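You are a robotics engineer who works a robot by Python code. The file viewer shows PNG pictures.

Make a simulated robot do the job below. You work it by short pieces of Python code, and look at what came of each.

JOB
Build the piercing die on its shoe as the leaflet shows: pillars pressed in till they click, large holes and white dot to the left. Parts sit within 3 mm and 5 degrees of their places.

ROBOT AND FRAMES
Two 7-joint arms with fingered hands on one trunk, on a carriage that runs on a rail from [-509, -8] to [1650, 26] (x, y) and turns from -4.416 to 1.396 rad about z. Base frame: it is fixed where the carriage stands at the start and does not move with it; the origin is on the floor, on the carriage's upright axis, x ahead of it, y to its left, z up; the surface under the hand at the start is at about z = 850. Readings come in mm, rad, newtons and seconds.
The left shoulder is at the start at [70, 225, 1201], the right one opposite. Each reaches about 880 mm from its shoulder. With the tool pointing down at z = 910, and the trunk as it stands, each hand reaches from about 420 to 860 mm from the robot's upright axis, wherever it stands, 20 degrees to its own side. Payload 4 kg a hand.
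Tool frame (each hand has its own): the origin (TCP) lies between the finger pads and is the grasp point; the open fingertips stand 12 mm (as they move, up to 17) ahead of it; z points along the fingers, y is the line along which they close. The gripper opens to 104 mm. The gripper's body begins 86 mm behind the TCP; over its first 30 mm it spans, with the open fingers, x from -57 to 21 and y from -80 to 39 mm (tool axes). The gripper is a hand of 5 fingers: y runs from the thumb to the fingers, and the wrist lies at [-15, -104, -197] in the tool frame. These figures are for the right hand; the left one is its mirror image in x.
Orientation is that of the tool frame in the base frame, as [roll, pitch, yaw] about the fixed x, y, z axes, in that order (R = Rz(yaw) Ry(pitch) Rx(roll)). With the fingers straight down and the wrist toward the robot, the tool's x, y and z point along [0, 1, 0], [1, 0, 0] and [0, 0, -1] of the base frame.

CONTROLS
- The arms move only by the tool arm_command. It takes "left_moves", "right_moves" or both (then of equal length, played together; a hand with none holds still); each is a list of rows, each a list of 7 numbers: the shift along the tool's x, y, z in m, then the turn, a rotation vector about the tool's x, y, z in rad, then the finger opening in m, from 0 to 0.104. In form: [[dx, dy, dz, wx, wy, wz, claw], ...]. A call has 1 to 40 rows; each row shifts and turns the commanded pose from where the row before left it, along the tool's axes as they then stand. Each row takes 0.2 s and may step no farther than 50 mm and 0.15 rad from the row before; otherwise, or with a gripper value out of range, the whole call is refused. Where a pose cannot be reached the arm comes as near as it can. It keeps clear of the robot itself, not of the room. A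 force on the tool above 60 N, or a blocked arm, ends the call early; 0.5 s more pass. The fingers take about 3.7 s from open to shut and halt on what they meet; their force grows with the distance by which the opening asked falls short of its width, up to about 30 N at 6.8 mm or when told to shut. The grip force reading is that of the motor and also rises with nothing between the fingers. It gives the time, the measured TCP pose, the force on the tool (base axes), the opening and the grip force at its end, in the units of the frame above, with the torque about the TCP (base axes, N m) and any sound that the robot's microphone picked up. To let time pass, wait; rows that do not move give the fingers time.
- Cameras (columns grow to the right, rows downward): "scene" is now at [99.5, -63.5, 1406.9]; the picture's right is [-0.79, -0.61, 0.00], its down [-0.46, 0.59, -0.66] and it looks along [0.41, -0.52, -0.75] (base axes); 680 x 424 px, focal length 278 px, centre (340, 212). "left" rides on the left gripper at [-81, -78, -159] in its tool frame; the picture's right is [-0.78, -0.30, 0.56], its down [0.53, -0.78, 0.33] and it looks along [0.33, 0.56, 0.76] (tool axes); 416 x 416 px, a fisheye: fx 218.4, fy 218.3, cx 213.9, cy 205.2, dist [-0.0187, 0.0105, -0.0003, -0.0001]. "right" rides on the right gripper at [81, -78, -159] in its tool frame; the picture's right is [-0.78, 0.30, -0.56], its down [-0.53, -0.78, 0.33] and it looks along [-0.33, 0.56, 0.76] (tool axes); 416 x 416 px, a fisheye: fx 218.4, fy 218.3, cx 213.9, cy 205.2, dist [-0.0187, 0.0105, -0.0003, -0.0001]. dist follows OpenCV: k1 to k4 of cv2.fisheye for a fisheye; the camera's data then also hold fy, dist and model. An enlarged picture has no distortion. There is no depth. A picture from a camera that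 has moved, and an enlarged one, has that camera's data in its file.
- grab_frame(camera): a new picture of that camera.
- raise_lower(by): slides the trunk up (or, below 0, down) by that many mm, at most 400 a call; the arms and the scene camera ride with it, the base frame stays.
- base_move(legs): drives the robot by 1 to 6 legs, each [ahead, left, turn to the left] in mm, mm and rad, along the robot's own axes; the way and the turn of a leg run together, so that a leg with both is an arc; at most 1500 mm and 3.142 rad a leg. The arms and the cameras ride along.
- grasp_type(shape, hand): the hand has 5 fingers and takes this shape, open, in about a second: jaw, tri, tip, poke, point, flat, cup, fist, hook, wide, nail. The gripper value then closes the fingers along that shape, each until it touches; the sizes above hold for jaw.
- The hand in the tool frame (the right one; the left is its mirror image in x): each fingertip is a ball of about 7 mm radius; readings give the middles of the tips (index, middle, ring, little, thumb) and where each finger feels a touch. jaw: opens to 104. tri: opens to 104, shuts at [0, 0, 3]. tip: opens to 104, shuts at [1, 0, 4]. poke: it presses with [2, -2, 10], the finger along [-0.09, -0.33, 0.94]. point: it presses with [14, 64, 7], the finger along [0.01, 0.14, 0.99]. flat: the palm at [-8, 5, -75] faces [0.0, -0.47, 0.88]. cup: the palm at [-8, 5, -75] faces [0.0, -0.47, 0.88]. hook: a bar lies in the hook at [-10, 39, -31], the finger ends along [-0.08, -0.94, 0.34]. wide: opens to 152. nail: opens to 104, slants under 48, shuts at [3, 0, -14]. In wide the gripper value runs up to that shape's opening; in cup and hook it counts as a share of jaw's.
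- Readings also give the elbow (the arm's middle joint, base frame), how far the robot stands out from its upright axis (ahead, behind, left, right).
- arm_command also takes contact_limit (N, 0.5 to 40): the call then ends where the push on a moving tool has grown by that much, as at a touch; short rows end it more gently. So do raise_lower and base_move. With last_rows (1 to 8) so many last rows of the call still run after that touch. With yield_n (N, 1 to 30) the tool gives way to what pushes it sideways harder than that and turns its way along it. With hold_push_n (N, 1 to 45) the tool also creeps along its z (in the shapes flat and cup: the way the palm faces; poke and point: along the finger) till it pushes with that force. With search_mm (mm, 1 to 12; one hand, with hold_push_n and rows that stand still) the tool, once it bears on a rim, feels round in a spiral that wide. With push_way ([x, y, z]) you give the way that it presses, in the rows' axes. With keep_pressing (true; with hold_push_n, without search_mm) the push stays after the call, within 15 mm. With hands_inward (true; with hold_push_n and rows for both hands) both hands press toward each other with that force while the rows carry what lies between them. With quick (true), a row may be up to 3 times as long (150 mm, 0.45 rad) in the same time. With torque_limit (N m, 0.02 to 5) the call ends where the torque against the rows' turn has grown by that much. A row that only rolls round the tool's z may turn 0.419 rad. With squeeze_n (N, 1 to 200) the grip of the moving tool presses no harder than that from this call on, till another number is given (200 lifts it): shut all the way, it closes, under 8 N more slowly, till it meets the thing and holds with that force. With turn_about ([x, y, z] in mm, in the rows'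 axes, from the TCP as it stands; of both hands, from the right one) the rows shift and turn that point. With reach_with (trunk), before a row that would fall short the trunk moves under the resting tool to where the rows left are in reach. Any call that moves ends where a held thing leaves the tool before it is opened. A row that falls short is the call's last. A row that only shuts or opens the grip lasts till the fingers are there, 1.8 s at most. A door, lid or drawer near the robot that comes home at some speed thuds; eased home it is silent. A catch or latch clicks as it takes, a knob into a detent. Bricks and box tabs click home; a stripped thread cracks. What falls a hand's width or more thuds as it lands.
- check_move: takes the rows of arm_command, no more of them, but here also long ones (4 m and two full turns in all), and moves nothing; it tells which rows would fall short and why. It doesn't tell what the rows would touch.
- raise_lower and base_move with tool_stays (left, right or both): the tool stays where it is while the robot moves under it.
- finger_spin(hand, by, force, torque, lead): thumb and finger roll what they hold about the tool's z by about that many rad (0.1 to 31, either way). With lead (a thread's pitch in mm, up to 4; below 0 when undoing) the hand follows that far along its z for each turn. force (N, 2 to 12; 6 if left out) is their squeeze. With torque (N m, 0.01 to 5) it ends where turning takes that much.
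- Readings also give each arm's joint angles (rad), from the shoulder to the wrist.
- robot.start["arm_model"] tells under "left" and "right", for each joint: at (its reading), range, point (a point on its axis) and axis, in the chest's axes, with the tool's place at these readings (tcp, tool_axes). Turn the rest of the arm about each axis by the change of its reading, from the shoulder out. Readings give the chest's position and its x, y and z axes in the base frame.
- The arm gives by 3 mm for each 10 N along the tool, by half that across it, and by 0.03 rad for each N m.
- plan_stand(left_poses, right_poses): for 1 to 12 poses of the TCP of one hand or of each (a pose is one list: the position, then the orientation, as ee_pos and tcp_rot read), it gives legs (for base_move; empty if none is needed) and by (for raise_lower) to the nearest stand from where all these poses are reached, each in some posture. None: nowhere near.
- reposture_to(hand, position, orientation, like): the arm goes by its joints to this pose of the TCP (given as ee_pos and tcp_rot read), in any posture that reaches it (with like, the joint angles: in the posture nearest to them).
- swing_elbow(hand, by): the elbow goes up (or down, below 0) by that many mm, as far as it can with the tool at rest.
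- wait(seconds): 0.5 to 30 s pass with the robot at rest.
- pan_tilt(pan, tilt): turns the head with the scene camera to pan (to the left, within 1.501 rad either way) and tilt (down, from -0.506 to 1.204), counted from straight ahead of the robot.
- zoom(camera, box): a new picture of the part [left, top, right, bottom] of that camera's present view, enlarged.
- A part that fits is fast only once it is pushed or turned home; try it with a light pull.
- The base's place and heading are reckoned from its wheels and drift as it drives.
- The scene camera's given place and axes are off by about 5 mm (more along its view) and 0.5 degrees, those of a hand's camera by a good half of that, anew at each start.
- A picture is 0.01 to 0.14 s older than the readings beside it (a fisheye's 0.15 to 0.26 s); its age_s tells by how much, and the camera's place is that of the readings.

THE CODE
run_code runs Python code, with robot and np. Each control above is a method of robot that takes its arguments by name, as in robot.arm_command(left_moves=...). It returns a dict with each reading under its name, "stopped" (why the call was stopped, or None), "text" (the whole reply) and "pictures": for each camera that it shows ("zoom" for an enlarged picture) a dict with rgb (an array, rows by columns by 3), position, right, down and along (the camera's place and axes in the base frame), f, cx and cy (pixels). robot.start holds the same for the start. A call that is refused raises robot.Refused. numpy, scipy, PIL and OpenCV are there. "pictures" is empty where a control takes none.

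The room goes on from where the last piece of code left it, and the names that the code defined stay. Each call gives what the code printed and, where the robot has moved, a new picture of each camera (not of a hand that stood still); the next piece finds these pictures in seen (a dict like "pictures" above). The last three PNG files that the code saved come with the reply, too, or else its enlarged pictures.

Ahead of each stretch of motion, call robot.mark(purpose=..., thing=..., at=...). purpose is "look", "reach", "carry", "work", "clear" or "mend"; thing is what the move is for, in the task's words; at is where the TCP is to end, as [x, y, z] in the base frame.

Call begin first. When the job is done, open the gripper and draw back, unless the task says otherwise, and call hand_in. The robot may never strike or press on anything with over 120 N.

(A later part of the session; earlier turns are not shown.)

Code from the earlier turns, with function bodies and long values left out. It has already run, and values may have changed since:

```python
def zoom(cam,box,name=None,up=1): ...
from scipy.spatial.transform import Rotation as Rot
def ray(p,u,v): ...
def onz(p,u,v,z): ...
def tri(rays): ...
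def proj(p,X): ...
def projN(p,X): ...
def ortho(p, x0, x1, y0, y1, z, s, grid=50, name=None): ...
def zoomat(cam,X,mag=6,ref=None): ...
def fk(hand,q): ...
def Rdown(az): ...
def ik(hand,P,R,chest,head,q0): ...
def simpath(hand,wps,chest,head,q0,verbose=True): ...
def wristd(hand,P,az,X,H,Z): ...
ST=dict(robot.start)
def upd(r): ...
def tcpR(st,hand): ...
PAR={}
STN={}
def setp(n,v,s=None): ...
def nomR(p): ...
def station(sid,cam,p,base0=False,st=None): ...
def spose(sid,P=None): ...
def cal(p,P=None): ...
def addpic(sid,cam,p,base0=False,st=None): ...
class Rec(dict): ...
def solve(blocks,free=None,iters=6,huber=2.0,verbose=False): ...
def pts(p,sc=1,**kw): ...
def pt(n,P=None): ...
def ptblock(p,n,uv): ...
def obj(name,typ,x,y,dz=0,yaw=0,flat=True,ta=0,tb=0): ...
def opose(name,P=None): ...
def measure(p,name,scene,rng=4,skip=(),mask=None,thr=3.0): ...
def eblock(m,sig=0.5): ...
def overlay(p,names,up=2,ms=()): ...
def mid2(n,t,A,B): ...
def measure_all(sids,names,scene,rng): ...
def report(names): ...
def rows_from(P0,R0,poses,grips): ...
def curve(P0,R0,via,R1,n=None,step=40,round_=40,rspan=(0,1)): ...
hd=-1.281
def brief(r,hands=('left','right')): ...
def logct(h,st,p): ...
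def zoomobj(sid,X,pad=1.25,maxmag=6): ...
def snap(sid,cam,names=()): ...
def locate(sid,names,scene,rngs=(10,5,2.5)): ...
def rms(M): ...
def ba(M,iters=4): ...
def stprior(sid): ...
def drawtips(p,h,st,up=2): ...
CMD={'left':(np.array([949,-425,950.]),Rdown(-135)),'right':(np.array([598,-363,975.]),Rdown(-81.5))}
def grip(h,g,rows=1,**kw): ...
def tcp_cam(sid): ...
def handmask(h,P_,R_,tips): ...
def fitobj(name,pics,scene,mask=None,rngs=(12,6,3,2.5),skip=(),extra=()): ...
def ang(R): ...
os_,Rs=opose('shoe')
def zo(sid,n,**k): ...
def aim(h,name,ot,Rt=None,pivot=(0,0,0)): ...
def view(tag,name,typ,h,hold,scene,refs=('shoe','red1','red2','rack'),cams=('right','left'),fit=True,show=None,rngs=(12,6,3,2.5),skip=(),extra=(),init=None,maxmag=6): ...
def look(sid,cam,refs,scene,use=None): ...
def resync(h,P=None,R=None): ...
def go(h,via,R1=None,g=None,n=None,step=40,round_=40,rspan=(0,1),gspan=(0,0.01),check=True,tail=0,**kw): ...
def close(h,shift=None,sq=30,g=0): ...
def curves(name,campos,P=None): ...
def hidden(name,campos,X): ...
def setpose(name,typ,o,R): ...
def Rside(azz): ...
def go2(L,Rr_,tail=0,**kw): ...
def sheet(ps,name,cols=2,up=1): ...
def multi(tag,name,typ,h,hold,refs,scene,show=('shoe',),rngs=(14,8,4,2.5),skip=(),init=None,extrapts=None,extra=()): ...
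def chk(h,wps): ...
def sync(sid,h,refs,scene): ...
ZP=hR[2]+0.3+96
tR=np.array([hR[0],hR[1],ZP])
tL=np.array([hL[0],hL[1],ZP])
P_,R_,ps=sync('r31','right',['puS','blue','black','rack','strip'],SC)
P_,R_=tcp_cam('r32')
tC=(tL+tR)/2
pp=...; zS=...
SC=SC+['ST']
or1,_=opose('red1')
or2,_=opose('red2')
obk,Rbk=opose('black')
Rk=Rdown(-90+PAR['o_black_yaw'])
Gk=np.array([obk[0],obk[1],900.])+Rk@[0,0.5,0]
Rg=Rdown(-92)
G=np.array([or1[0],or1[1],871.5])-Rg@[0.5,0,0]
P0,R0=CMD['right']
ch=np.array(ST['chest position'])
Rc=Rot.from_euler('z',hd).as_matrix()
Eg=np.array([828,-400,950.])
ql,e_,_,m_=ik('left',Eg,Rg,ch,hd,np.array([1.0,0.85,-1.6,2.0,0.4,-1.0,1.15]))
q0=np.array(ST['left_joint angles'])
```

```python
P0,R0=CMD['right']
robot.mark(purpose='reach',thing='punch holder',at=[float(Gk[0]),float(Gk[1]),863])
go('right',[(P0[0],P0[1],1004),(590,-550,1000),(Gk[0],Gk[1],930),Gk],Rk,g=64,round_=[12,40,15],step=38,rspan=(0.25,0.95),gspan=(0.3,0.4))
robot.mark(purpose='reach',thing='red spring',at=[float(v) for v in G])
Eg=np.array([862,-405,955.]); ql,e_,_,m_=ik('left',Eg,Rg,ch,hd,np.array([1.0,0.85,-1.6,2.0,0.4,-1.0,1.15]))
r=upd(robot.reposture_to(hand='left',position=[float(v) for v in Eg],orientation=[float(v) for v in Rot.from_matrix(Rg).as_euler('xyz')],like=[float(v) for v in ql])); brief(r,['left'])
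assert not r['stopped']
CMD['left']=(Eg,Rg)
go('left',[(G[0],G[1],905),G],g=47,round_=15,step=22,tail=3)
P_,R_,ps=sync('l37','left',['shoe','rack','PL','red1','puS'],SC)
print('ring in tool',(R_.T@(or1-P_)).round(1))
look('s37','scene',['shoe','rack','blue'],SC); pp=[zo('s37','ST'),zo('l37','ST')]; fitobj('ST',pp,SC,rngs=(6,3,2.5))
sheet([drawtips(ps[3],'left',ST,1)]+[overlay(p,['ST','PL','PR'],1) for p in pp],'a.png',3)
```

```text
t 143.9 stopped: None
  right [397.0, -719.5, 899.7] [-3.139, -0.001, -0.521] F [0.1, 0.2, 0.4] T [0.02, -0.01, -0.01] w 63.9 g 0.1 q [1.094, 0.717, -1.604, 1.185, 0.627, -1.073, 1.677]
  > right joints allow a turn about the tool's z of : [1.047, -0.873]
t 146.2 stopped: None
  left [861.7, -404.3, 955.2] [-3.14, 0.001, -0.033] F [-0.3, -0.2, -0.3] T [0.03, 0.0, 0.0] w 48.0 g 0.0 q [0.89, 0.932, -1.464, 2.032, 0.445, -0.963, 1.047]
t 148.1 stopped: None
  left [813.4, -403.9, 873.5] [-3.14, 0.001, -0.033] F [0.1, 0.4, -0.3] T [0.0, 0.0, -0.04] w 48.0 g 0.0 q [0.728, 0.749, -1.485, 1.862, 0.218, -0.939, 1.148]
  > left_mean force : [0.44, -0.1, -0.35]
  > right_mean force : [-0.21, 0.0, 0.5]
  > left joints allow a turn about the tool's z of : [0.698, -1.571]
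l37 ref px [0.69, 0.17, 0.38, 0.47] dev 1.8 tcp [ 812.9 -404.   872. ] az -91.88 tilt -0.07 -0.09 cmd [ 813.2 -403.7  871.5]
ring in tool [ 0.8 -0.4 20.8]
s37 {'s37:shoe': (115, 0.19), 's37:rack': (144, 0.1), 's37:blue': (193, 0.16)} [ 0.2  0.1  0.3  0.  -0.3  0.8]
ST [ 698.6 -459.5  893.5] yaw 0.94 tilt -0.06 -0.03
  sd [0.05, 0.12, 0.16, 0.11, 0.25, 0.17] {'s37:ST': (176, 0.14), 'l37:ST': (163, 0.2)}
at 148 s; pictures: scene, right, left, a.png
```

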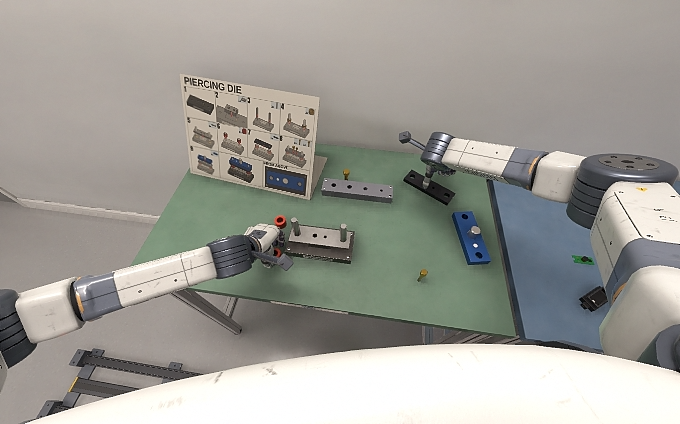

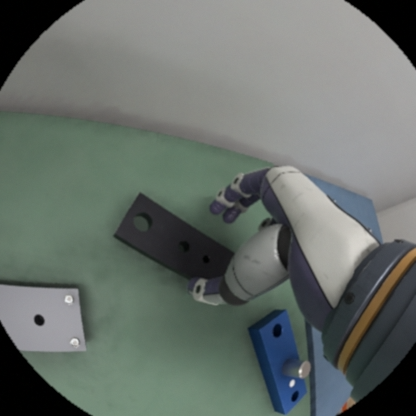

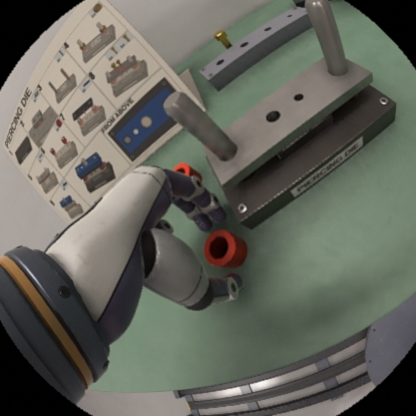

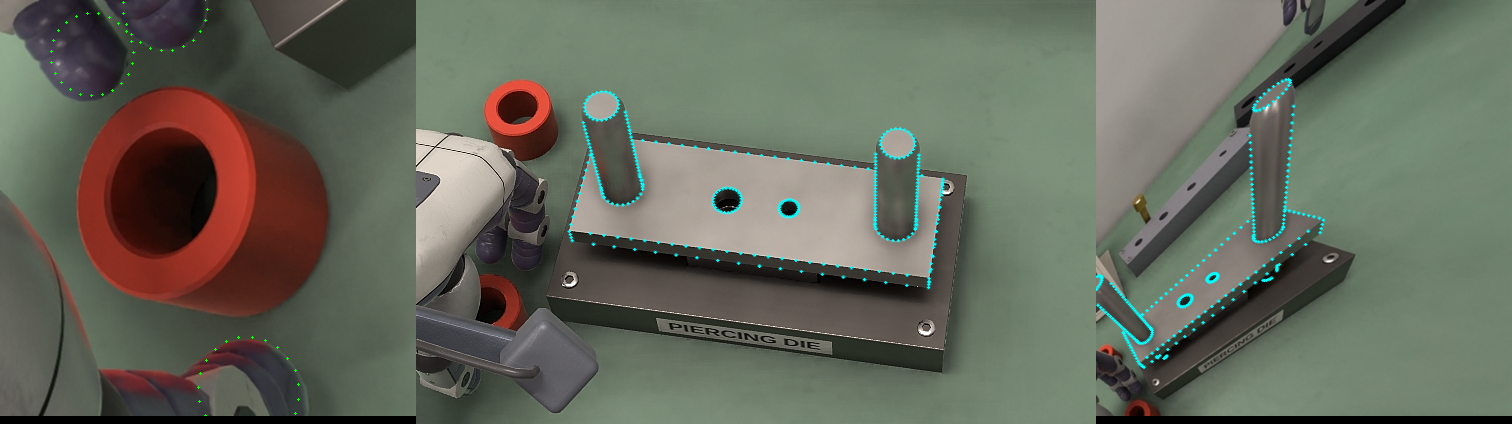

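```python
r=close('left',None,9); SC=[n for n in SC if n!='red1']
assert sum(t is not None for t in r['left_touch'])==3
P0,R0=CMD['left']; R1=Rdown(-108); E=tR+[0,0,4+21]-R1@[0.8,0,0]
robot.mark(purpose='carry',thing='red spring',at=[float(tR[0]),float(tR[1]),925])
r=go('left',[(P0[0]+3,P0[1],1008),(E[0],E[1],1008),E],R1,step=32,round_=[25,10],rspan=(0.45,0.95),tail=3)
hold=(np.array([0.8,0,21]),np.diag([1.,-1,-1]))
REFE={'left':['rack','black','puS','ST','shoe'],'scene':['rack','blue','red2','shoe']}
hold,pp=multi('38','f38','red','left',hold,REFE,SC,show=['PR'],extrapts=tR+np.array([[9,9,-10],[-9,-9,-10]]),rngs=(20,12,6,3,2.5))
o,R=opose('f38'); print('ring - pillar top',(o-tR).round(1))
```

```text
t 150.1 stopped: None
  left [813.5, -403.9, 873.8] [3.141, 0.001, -0.033] F [0.4, 0.7, 0.1] T [0.0, 0.01, -0.04] w 23.2 g 8.5 q [0.73, 0.749, -1.485, 1.862, 0.218, -0.939, 1.148]
  > left_mean force : [0.05, 0.01, -0.05]
  > left_touch : [[-7.4, 12.5, 5.5], [7.4, 13.1, 2.3], None, None, [1.5, -17.0, 2.7]]
  > right_mean force : [-0.03, 0.13, 0.0]
  > left joints allow a turn about the tool's z of : [0.698, -1.571]
  tips [[-9.6, 18.1, 4.9], [7.7, 18.0, 3.1], [1.8, -21.7, 2.7]]
t 153.4 stopped: None
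  left [635.9, -458.7, 998.6] [-3.136, -0.001, -0.314] F [-0.7, -0.2, -0.5] T [0.02, -0.02, 0.0] w 23.9 g 9.7 q [1.016, 0.342, -1.494, 1.864, 0.522, -1.216, 0.972]
  > left_mean force : [-0.2, 0.13, -0.24]
  > left_touch : [[-8.9, 12.8, 5.2], [7.2, 13.3, 2.9], None, None, [0.2, -17.3, 2.8]]
  > right_mean force : [0.18, 0.0, -0.27]
  > left joints allow a turn about the tool's z of : [3.491, -2.269]
l38 ref px [0.1, 0.1, 0.58, 0.33, 0.36] dev 1.4
s38 ref px [0.13, 0.16, 0.47, 0.15] dev 0.8
tcp [ 635.7 -459.1  997.4] cmd [ 635.8 -459.7  997.1]
f38 [ 637.5 -458.1  976.3] yaw -17.95 tilt -0.02 -2.17
  sd [0.11, 0.25, 0.31, 0.01, 0.29, 0.21] {'l38:f38': (71, 0.27), 's38:f38': (7, 0.13)}
in hand [ 1.4 -1.4 21.2] [-0.035  0.007 -0.999]
ring - pillar top [1.  1.8 4.1]
at 153 s; pictures: scene, left, a.png
```

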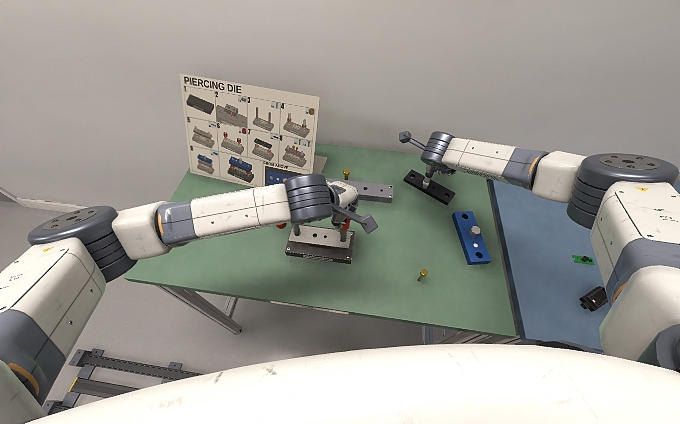

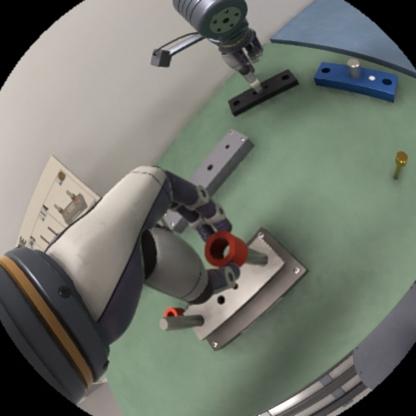

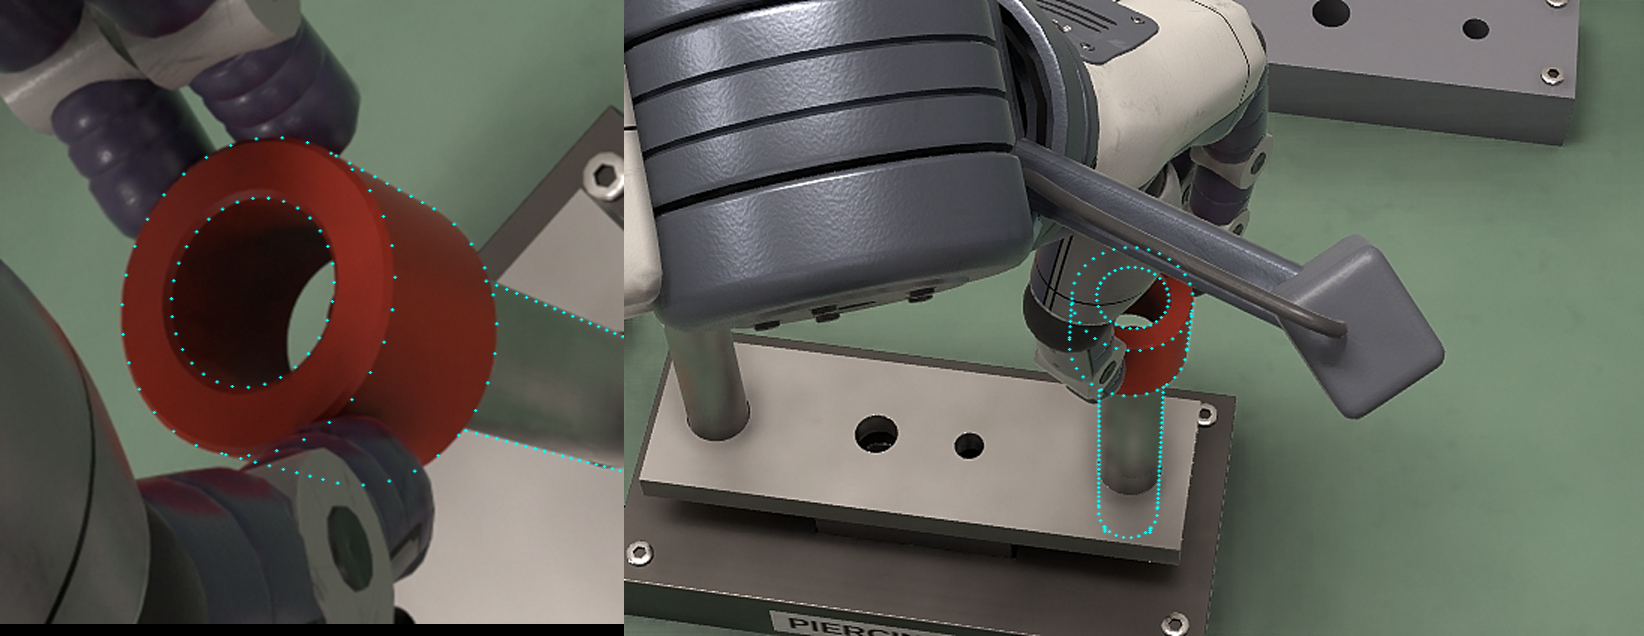

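```python
zST=893.6+10
P0,R0=CMD['left']; e=o+R@[0,0,8]-tR; dz=o[2]-zST+1.0
r=go('left',[P0+[-e[0],-e[1],-1.5],P0+[-e[0],-e[1],-dz]],n=14,round_=1,contact_limit=6,tail=1)
hold_,pp=multi('39','f39','red','left',hold,REFE,SC,show=['PR','ST'],rngs=(12,6,3,2.5))
o,R=opose('f39'); print('ring - stripper',(o-[tR[0],tR[1],zST]).round(1))
```

```text
t 157.1 stopped: None
  left [635.1, -461.3, 925.7] [-3.138, -0.001, -0.314] F [0.3, 0.3, 2.3] T [0.01, 0.0, 0.01] w 23.5 g 9.1 q [0.911, 0.321, -1.552, 1.716, 0.401, -1.068, 0.976]
  > left_touch : [[-6.8, 12.4, 3.2], [8.4, 12.9, 4.4], None, None, [-0.8, -17.3, 3.4]]
  > left joints allow a turn about the tool's z of : [2.967, -1.571]
l39 ref px [0.11, 0.1, 0.5, 0.3, 0.3] dev 2.0
s39 ref px [0.11, 0.15, 0.76, 0.22] dev 0.8
tcp [ 635.1 -461.5  925.2] cmd [ 635.1 -461.5  923.5]
f39 [ 637.6 -462.3  901.3] yaw -17.92 tilt -0.84 0.00
  sd [0.33, 0.85, 1.03, 0.01, 0.84, 0.39] {'l39:f39': (26, 0.27)}
in hand [ 2.7  0.  23.9] [-0.003 -0.017 -1.   ]
ring - stripper [ 1.1 -2.3 -2.3]
at 157 s; pictures: scene, left, a.png
```

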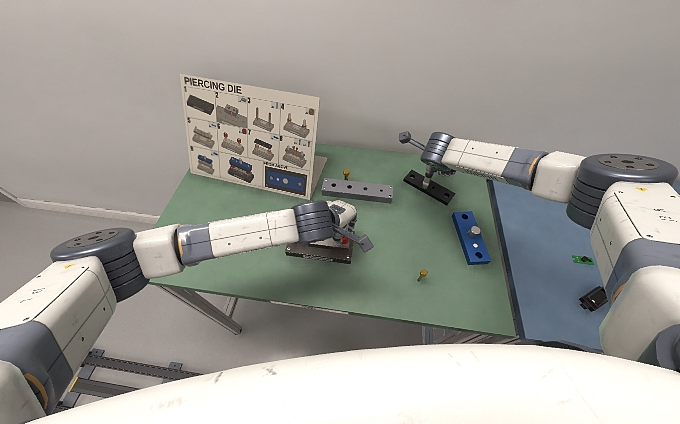

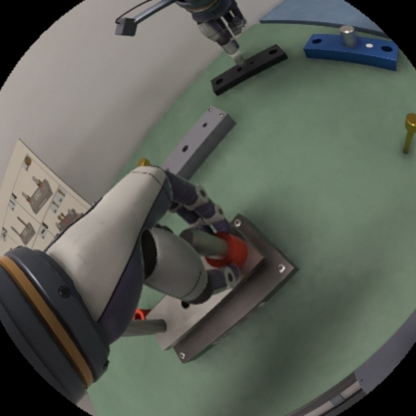

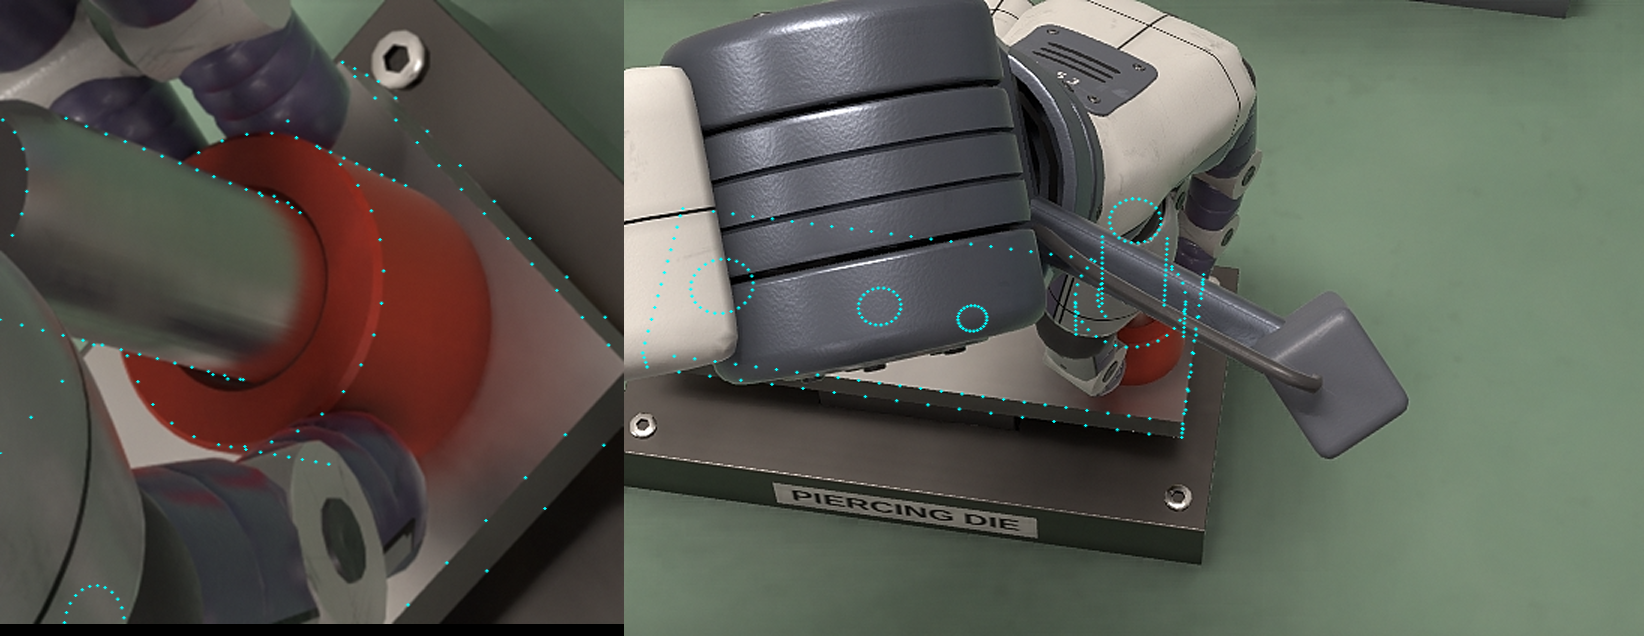

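```python
robot.mark(purpose='clear',thing='red spring',at=[636,-461,1000])
grip('left',42)
setpose('RR','red',np.array([tR[0],tR[1],zST]),np.eye(3)); SC=SC+['RR']
P0,R0=CMD['left']; G=np.array([or2[0],or2[1],871.])-R0@[0.8,-0.5,0]
robot.mark(purpose='reach',thing='red spring',at=[float(v) for v in G])
r=go('left',[(P0[0],P0[1],1003),(G[0]+3,G[1],1003),G],g=47,gspan=(0.1,0.3),round_=[14,25],step=34,tail=3)
P_,R_,ps=sync('l40','left',['shoe','rack','PL','red2','PR'],SC)
print('ring in tool',(R_.T@(or2-P_)).round(1)); e=R_.T@(or2-P_)
sheet([drawtips(ps[3],'left',ST,1)],'b.png',3)
if abs(e[0]-0.5)<2 and abs(e[1])<2.5 and 18<e[2]<23:
    r=close('left',None,9); SC=[n for n in SC if n!='red2']
    assert sum(t is not None for t in r['left_touch'])==3
    P0,R0=CMD['left']; E=tL+[0,0,4+e[2]]-R0@[1.2,-1.2,0]
    robot.mark(purpose='carry',thing='red spring',at=[float(tL[0]),float(tL[1]),925])
    r=go('left',[(P0[0],P0[1],1008),(E[0],E[1],1008),E],step=30,round_=[25,10],tail=3)
    hold=(np.array([1.2,-1.2,e[2]]),np.diag([1.,-1,-1]))
    REFE={'left':['rack','black','puS','ST','shoe'],'scene':['rack','blue','puS','shoe']}
    hold,pp=multi('41','f41','red','left',hold,REFE,SC,show=['PL'],extrapts=tL+np.array([[9,9,-10],[-9,-9,-10]]),rngs=(20,12,6,3,2.5))
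    o,R=opose('f41'); print('ring - pillar top',(o-tL).round(1))
```

```text
t 158.7 stopped: None
  left [634.8, -461.4, 925.1] [-3.136, -0.001, -0.314] F [-0.7, 0.7, -0.3] T [0.0, 0.01, 0.0] w 40.8 g 0.1 q [0.911, 0.319, -1.552, 1.714, 0.401, -1.068, 0.976]
  > left_mean force : [0.12, 0.1, 0.53]
  > right_mean force : [-0.04, 0.01, 0.17]
  > left joints allow a turn about the tool's z of : [2.967, -1.571]
  tips [[-8.1, 28.1, 4.5], [9.6, 27.7, 4.0], [-0.1, -29.1, 2.6]]
t 162.4 stopped: None
  left [827.9, -508.9, 871.9] [-3.141, -0.001, -0.314] F [-0.2, -0.1, 0.3] T [0.03, 0.01, 0.02] w 45.2 g 0.2 q [0.911, 0.604, -1.496, 1.463, 0.714, -0.632, 0.539]
  > left_mean force : [-0.1, -0.15, 0.1]
  > right_mean force : [0.33, 0.36, 0.45]
  > left joints allow a turn about the tool's z of : [0.175, -2.793]
l40 ref px [0.25, 0.1, 0.26, 0.47, 0.05] dev 1.8 tcp [ 827.5 -507.3  870.9] az -107.94 tilt 0.02 -0.01 cmd [ 827.5 -508.3  871. ]
ring in tool [ 1.1  0.5 19.7]
t 164.2 stopped: None
  left [828.0, -509.0, 872.2] [-3.141, -0.001, -0.314] F [0.1, 0.0, 1.1] T [-0.02, 0.0, 0.04] w 20.4 g 7.4 q [0.911, 0.604, -1.496, 1.464, 0.714, -0.632, 0.539]
  > left_mean force : [-0.08, -0.14, 0.46]
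  > left_touch : [[-7.0, 11.9, 5.1], [6.4, 12.6, 3.8], None, None, [1.1, -17.3, 3.2]]
  > right_mean force : [-0.14, 0.01, 0.21]
  > left joints allow a turn about the tool's z of : [0.175, -2.793]
  tips [[-9.3, 15.9, 4.2], [8.5, 17.4, 3.0], [1.4, -23.9, 2.8]]
t 166.9 stopped: None
  left [760.6, -457.8, 996.2] [-3.141, -0.001, -0.314] F [0.1, -0.5, -0.6] T [0.0, -0.01, 0.01] w 20.4 g 8.7 q [1.033, 0.67, -1.468, 1.936, 0.651, -1.012, 0.801]
  > left_mean force : [-0.38, -0.37, -0.5]
  > left_touch : [[-7.4, 12.9, 5.2], [6.2, 13.0, 5.0], None, None, [0.0, -16.4, 2.5]]
  > right_mean force : [0.02, -0.26, -0.27]
  > left joints allow a turn about the tool's z of : [3.491, -2.269]
l41 ref px [0.07, 0.1, 1.03, 0.2, 0.28] dev 1.2
s41 ref px [0.11, 0.16, 0.34, 0.18] dev 0.9
tcp [ 760.1 -457.5  995.3] cmd [ 759.  -458.9  995.9]
f41 [ 763.2 -456.3  975.3] yaw -17.93 tilt -0.74 -3.14
  sd [0.11, 0.28, 0.33, 0.01, 0.32, 0.21] {'l41:f41': (70, 0.38), 's41:f41': (6, 0.21)}
in hand [ 2.5 -2.  20. ] [-0.057  0.003 -0.998]
ring - pillar top [2.6 1.8 3.2]
at 167 s; pictures: scene, left, b.png, a.png
```

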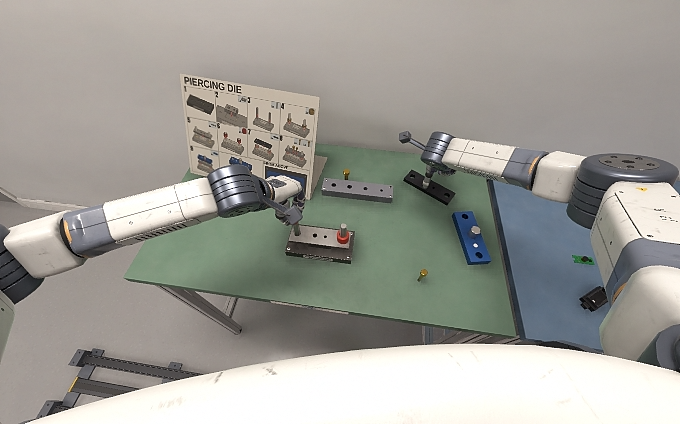

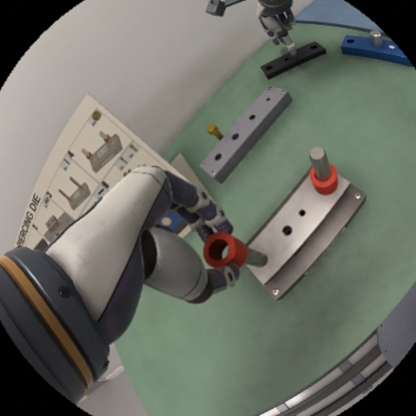

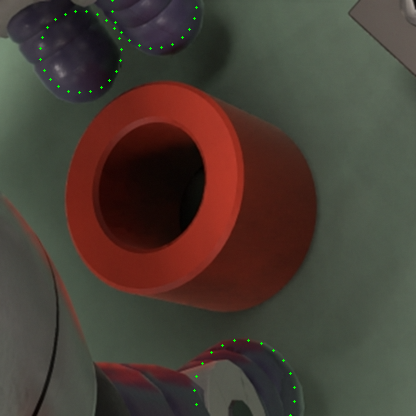

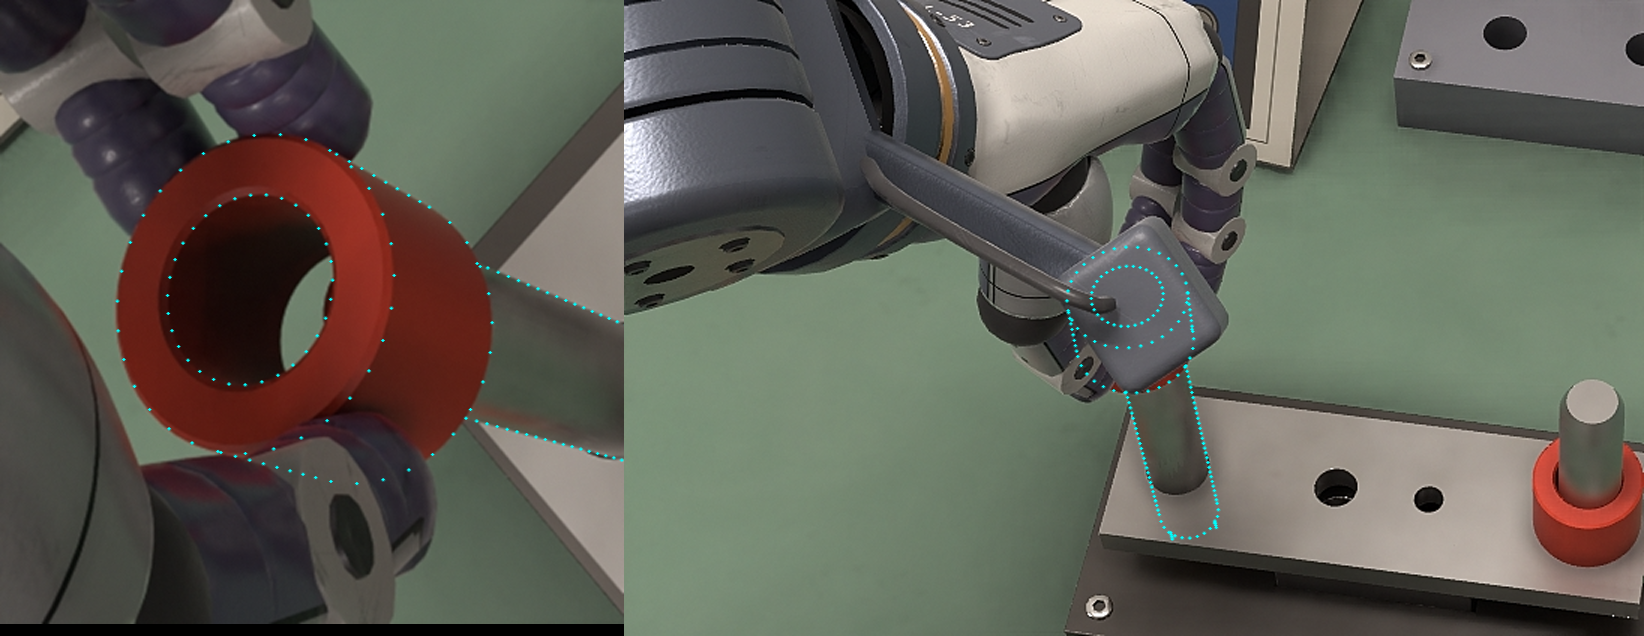

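```python
P0,R0=CMD['left']; e=o+R@[0,0,6]-tL; dz=o[2]-zST+1.0
r=go('left',[P0+[-e[0],-e[1],-0.5],P0+[-e[0],-e[1],-dz]],n=16,round_=0.5,contact_limit=6,tail=1)
p=robot.zoom(camera='left',box=[180,200,280,300])['pictures']['zoom']; sheet([p],'a.png',1,1.5)
```

```text
t 170.9 stopped: None
  left [758.0, -460.4, 924.4] [-3.141, -0.001, -0.314] F [3.6, 0.9, 1.9] T [0.02, 0.02, 0.02] w 21.1 g 8.9 q [0.913, 0.614, -1.494, 1.787, 0.524, -0.892, 0.799]
  > left_touch : [[-7.0, 10.6, 5.5], [5.7, 13.2, 2.6], None, None, [1.7, -18.1, 3.5]]
  > left joints allow a turn about the tool's z of : [3.316, -2.443]
at 171 s; pictures: scene, left, a.png
```

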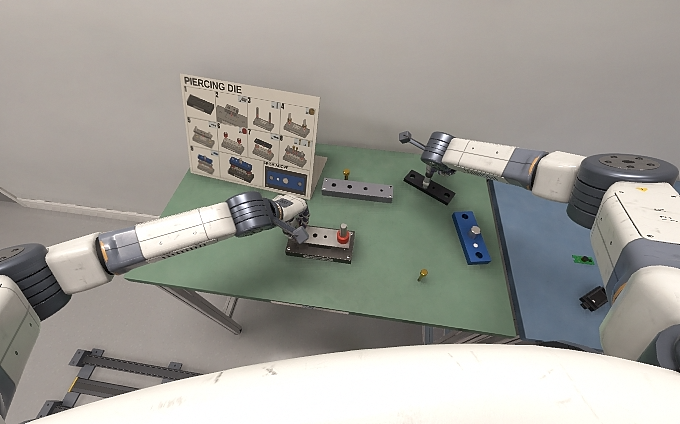

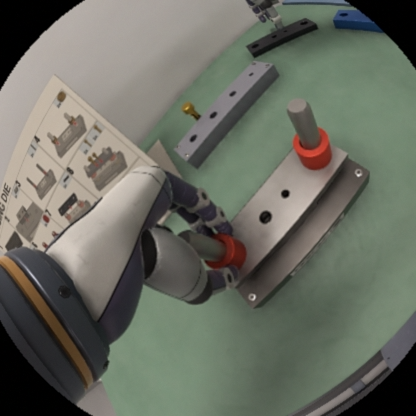

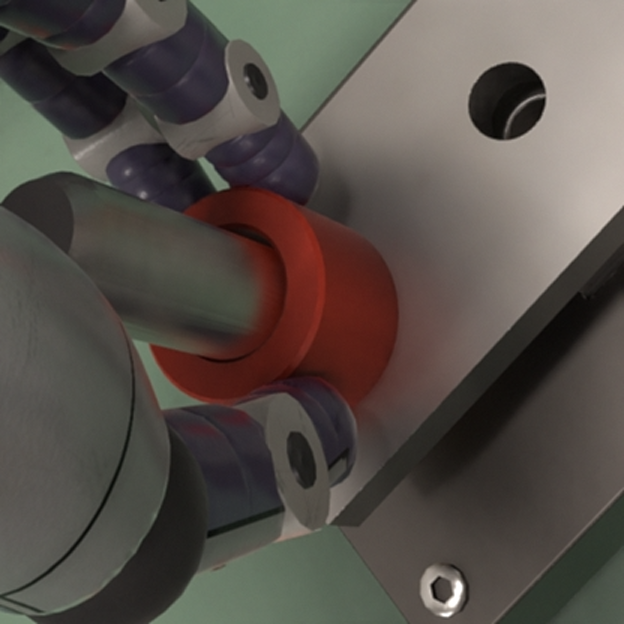

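```python
robot.mark(purpose='clear',thing='red spring',at=[935,-470,970])
grip('left',42)
setpose('RL','red',np.array([tL[0],tL[1],zST]),np.eye(3)); SC=SC+['RL']
P_,R_,ps=sync('r42','right',['black','rack','blue'],SC); CMD['right']=(P_,CMD['right'][1])
P0,R0=CMD['left']; Gk=np.array([obk[0],obk[1],863.])+Rk@[0,0.3,0]
robot.mark(purpose='reach',thing='punch holder',at=[float(v) for v in Gk])
go2(dict(via=[(P0[0]+2,P0[1],1000),(800,-461,998),(935,-470,970)],R1=Rdown(-122),round_=[12,20],step=32,rspan=(0.35,1)),
    dict(via=[Gk],R1=Rk,g=62,n=4,delay=5),tail=2)
P_,R_,ps=sync('r43','right',['black','rack','blue'],SC)
print('plate in tool',(R_.T@(obk-P_)).round(1),(R_.T@Rbk[:,0]).round(3))
look('s43','scene',['shoe','rack','puS'],SC); look('l43','left',['shoe','rack','ST'],SC); out=[]
for n in ('RL','RR'): pp=[zo('s43',n),zo('l43',n)]; fitobj(n,pp,SC,rngs=(6,3,2.5))
sheet([overlay(ps[0],['black'],1),overlay(STN['s43']['pics'][0],['RL','RR'],1)],'a.png',3)
```

```text
t 173.1 stopped: None
  left [757.9, -460.4, 924.4] [-3.141, -0.001, -0.314] F [0.8, -1.0, -0.3] T [-0.02, -0.01, 0.01] w 42.6 g 0.1 q [0.911, 0.616, -1.494, 1.789, 0.525, -0.892, 0.799]
  > left_mean force : [0.59, 0.24, 0.36]
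  > right_mean force : [0.11, 0.41, -0.18]
  > left joints allow a turn about the tool's z of : [3.316, -2.443]
  tips [[-9.2, 29.0, 3.7], [8.7, 28.3, 4.3], [0.3, -29.0, 3.6]]
r42 ref px [0.18, 0.19, 0.36] dev 1.8 tcp [ 397.2 -718.6  900. ] az -119.67 tilt 0.11 -0.13 cmd [ 395.3 -718.2  900. ]
t 175.7 stopped: None
  left [937.4, -470.0, 971.6] [3.14, -0.002, -0.555] F [-0.1, -0.1, 0.8] T [-0.03, 0.0, -0.03] w 42.7 g 0.0 q [1.091, 0.944, -1.494, 1.62, 1.403, -0.637, -0.218]
  right [394.2, -717.7, 863.2] [-3.139, -0.001, -0.521] F [-0.1, -0.5, 0.2] T [-0.02, 0.01, -0.02] w 62.5 g 0.0 q [1.051, 0.665, -1.63, 1.077, 0.609, -0.991, 1.7]
  > left_mean force : [0.1, -0.07, -0.05]
  > right_mean force : [-0.35, -0.3, -0.12]
  > left joints allow a turn about the tool's z of : [2.618, -3.142]
  > right joints allow a turn about the tool's z of : [0.873, -0.873]
r43 ref px [0.18, 0.29, 0.42] dev 0.9 tcp [ 394.6 -718.3  863. ] az -119.69 tilt 0.16 -0.21 cmd [ 395.4 -718.   863. ]
plate in tool [ 0.5 -0.8 11.8] [1.    0.004 0.002]
s43 {'s43:shoe': (114, 0.15), 's43:rack': (142, 0.09), 's43:puS': (82, 0.32)} [ 0.3  0.2  0.1 -0.1 -0.1  0.9]
l43 {'l43:shoe': (98, 0.25), 'l43:rack': (156, 0.08), 'l43:ST': (138, 0.09)} [-0.3  0.5  0.3 -0.9  1.9  0. ]
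tcp by camera [ 936.5 -469.5  970.7] az -121.79 tilt -0.23 0.03 | cmd [ 935. -470.  970.] az -122.00 tilt 0.00 -0.00
RL [ 760.  -458.7  903.8] yaw -0.00 tilt -0.30 -0.02
  sd [0.11, 0.1, 0.13, 0.01, 0.27, 0.29] {'s43:RL': (78, 0.18), 'l43:RL': (77, 0.34)}
RR [ 637.1 -460.5  903.7] yaw -0.00 tilt -0.26 0.14
  sd [0.13, 0.13, 0.11, 0.01, 0.34, 0.34] {'s43:RR': (78, 0.23), 'l43:RR': (78, 0.18)}
at 176 s; pictures: scene, right, left, a.png
```

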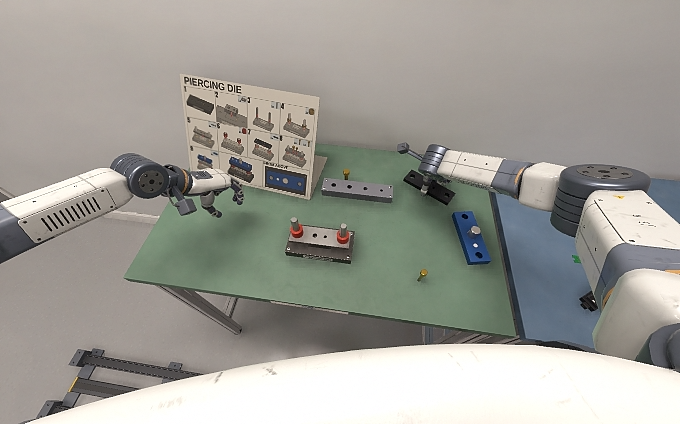

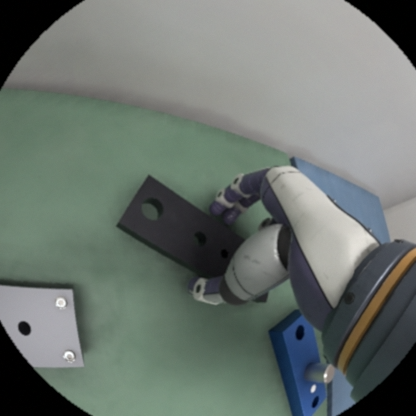

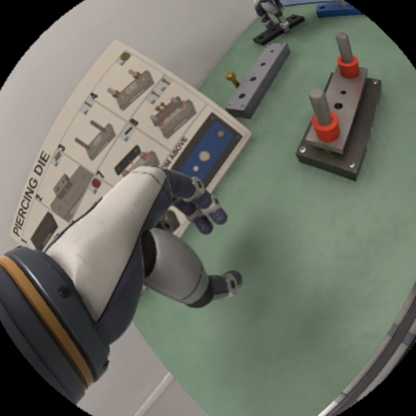

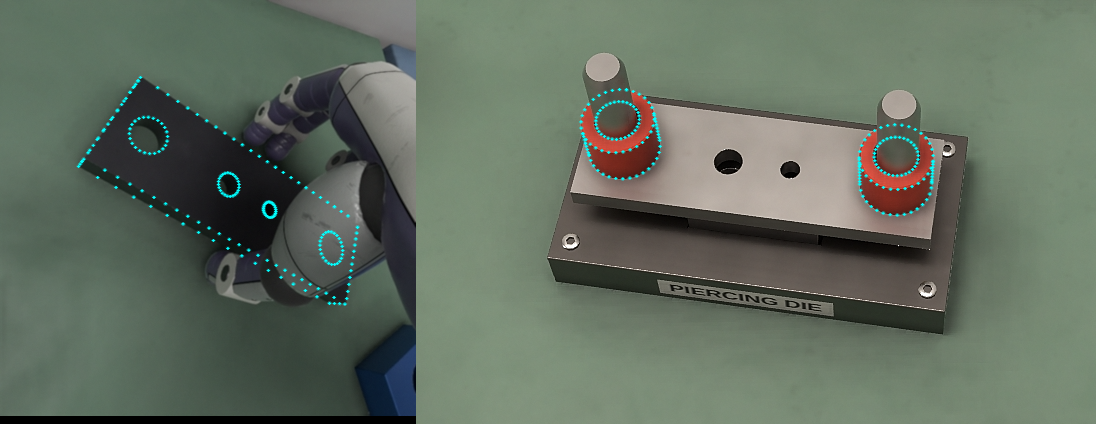

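```python
r=close('right',None,28); SC=[n for n in SC if n!='black']
assert sum(t is not None for t in r['right_touch'])==3 and r['right_gripper_force']>20
robot.mark(purpose='carry',thing='punch holder',at=[float(tC[0]),float(tC[1]),941])
hold=(np.array([0.5,-0.5,12.3]),np.diag([1.,-1,-1])); P0,R0=CMD['right']; R1=Rdown(-90+0.85-0.3); E=tC+[-1,0,5+12.3+1.5]-R1@[0.5,-0.5,0]
r=go('right',[P0+[0,0,50],(500,-545,1002),(E[0],E[1],1002),E],R1,step=26,round_=[25,50,6],rspan=(0.15,0.85),tail=3)
REFD={'right':['rack','puL','puS','shoe'],'left':['rack','puS','shoe','ST'],'scene':['blue','shoe','puS']}
hold,pp=multi('44','f44','black','right',hold,REFD,SC,show=['PL','PR'],rngs=(14,10,6,4,2.5))
o,R=opose('f44'); print('L',(o+R@[62,0,0]-tL).round(1),'R',(o+R@[-62,0,0]-tR).round(1))
```

```text
t 177.3 stopped: None
  right [394.1, -717.4, 862.9] [-3.139, -0.001, -0.521] F [1.2, 1.0, 0.0] T [0.08, -0.03, -0.05] w 39.5 g 28.1 q [1.049, 0.665, -1.63, 1.075, 0.611, -0.991, 1.7]
  > left_mean force : [0.0, -0.13, -0.13]
  > right_mean force : [-0.1, 0.19, 0.07]
  > right_touch : [[8.4, 24.2, 3.4], [-8.6, 24.8, 4.1], None, None, [0.1, -25.5, 2.8]]
  > right joints allow a turn about the tool's z of : [0.873, -0.873]
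  tips [[8.9, 27.8, 4.2], [-8.0, 28.2, 3.4], [-0.5, -30.9, 2.4]]
t 182.8 stopped: None
  right [694.1, -459.6, 989.8] [-3.14, -0.002, 0.016] F [0.3, -0.7, -8.2] T [0.02, 0.01, -0.01] w 38.4 g 28.3 q [1.161, 0.328, -1.689, 1.876, 0.508, -1.656, 1.88]
  > left_mean force : [0.0, 0.24, -0.12]
  > right_mean force : [0.19, 0.25, -7.91]
  > right_touch : [[9.2, 23.9, 4.0], [-7.6, 24.2, 3.4], None, None, [0.4, -26.0, 2.9]]
  > right joints allow a turn about the tool's z of : [1.396, -1.396]
r44 ref px [0.25, 0.75, 0.36, 0.38] dev 1.2
l44 ref px [0.07, 0.37, 0.29, 0.15] dev 1.6
s44 ref px [0.16, 0.17, 0.37] dev 0.7
tcp [ 695.7 -458.5  990. ] cmd [ 697.1 -459.5  990.9]
f44 [ 696.5 -457.8  977.8] yaw 0.92 tilt -0.55 0.77
  sd [0.06, 0.1, 0.08, 0.07, 0.3, 0.08] {'r44:f44': (124, 0.19), 'l44:f44': (160, 0.15), 's44:f44': (67, 0.3)}
in hand [ 0.8 -0.6 12.2] [ 0.015 -0.013 -1.   ]
L [-2.1  1.2  4.8] R [-2.1  1.1  6.5]
at 183 s; pictures: scene, right, a.png
```

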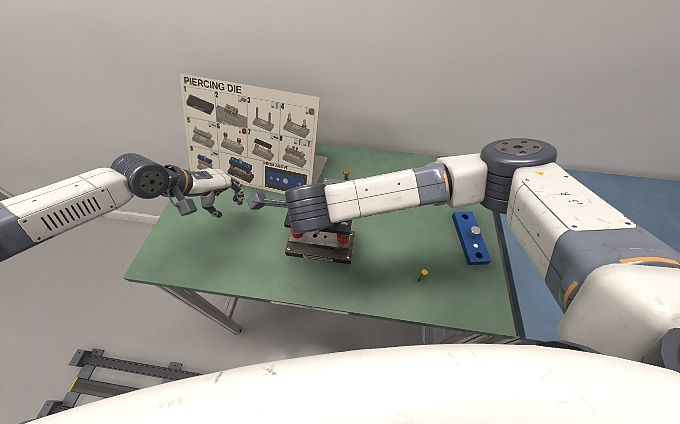

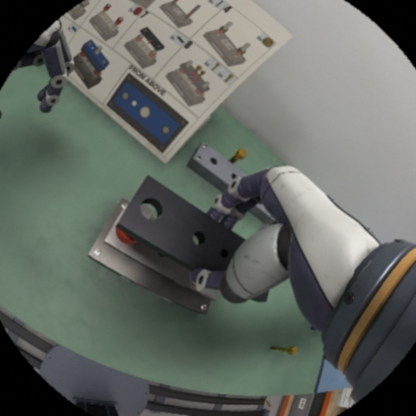

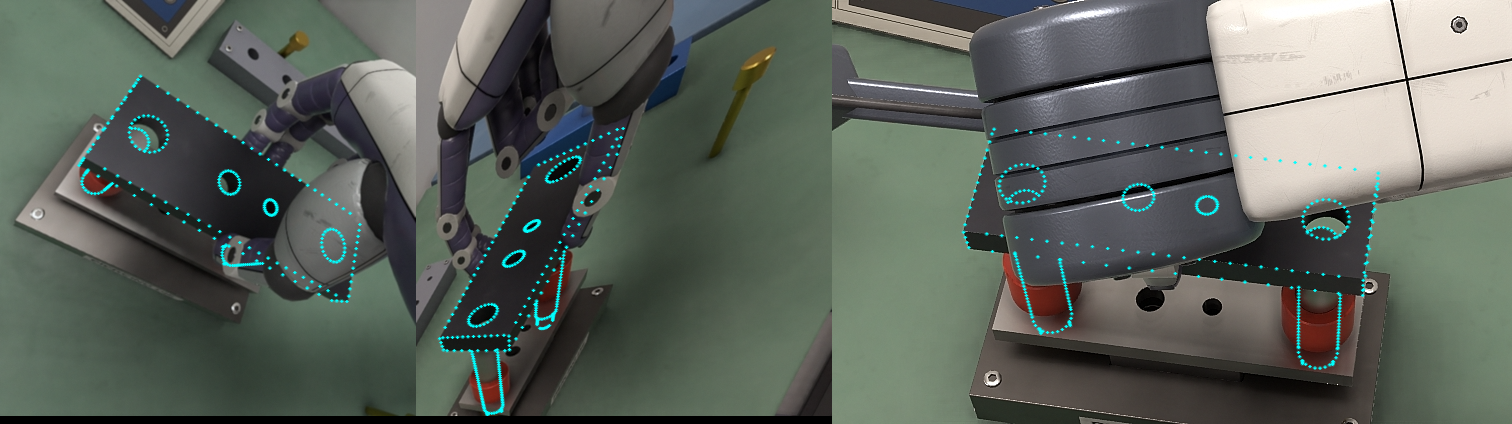

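```python
Pa,Ra=aim('right','f44',tC+[0,0,2.2],Rs)
r=go('right',[Pa],Ra,n=2,tail=3)
hold,pp=multi('45','f45','black','right',hold,REFD,SC,show=['PL','PR'],rngs=(6,4,2.5))
o,R=opose('f45'); eL,eR=o+R@[62,0,0]-tL,o+R@[-62,0,0]-tR; e=(eL+eR)/2; print('L',eL.round(1),'R',eR.round(1))
zK=903.7+24.7
if max(np.linalg.norm(eL[:2]),np.linalg.norm(eR[:2]))<1.5:
    P0,R0=CMD['right']; dz=o[2]-zK+3
    r=go('right',[P0+[-e[0]*0.7,-e[1]*0.7,-2],P0+[-e[0]*0.7,-e[1]*0.7,-dz]],n=10,round_=1,contact_limit=10,tail=1)
    hold_,pp=multi('46','f46','black','right',hold,REFD,SC,show=['PL','PR'],rngs=(10,6,4,2.5))
    o,R=opose('f46'); print('above springs',(o[2]-zK).round(1))
```

```text
t 183.9 stopped: None
  right [697.5, -460.1, 987.9] [-3.135, -0.016, 0.015] F [-0.2, 0.1, -8.2] T [-0.02, -0.03, -0.02] w 38.2 g 28.2 q [1.154, 0.332, -1.686, 1.869, 0.501, -1.635, 1.881]
  > left_mean force : [-0.13, 0.2, -0.07]
  > right_mean force : [0.03, 0.09, -7.92]
  > right_touch : [[9.0, 23.9, 3.7], [-9.4, 23.6, 4.2], None, None, [0.5, -26.0, 2.4]]
  > right joints allow a turn about the tool's z of : [1.396, -1.396]
r45 ref px [0.24, 0.74, 0.38, 0.46] dev 1.4
l45 ref px [0.06, 0.4, 0.28, 0.16] dev 1.7
s45 ref px [0.13, 0.19, 0.34] dev 0.7
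tcp [ 698.2 -460.2  987. ] cmd [ 699.  -460.8  987.5]
f45 [ 699.1 -459.5  975. ] yaw 0.87 tilt -0.39 -0.03
  sd [0.06, 0.1, 0.09, 0.07, 0.3, 0.09] {'r45:f45': (123, 0.17), 'l45:f45': (159, 0.13), 's45:f45': (68, 0.4)}
in hand [ 0.8 -0.6 12.1] [ 0.015 -0.014 -1.   ]
L [ 0.6 -0.4  2.8] R [ 0.6 -0.5  2.8]
t 185.2 stopped: stopped in row 4 (right hand): the force on the tool changed by as much as was asked; the commanded pose now lies on the row's line, as far along as the tool got
  right [697.7, -461.9, 983.4] [-3.135, -0.016, 0.015] F [0.6, -1.2, -7.8] T [-0.02, 0.01, -0.03] w 37.4 g 28.0 q [1.143, 0.333, -1.686, 1.862, 0.492, -1.63, 1.878]
  > right_touch : [[7.8, 23.5, 3.4], [-9.3, 24.3, 3.5], None, None, [-0.3, -25.5, 3.0]]
  > right joints allow a turn about the tool's z of : [1.396, -1.396]
  > stopped in row 4 (right hand) : the force on the tool changed by as much as was asked; the commanded pose now lies on the row's line, as far along as the tool got
r46 ref px [0.34, 0.88, 0.44, 0.42] dev 2.0
l46 ref px [0.07, 0.41, 0.28, 0.17] dev 2.5
s46 ref px [0.16, 0.22, 0.38] dev 0.9
tcp [ 697.1 -460.2  983.3] cmd [ 698.6 -460.5  983.4]
f46 [ 698.2 -460.1  970.2] yaw -0.29 tilt 0.38 -1.33
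  sd [0.06, 0.11, 0.09, 0.07, 0.31, 0.09] {'r46:f46': (124, 0.25), 'l46:f46': (161, 0.16), 's46:f46': (70, 0.36)}
in hand [ 0.9  0.  13.1] [-0.009 -0.003 -1.   ]
above springs 41.8
at 185 s; pictures: scene, right, a.png
```

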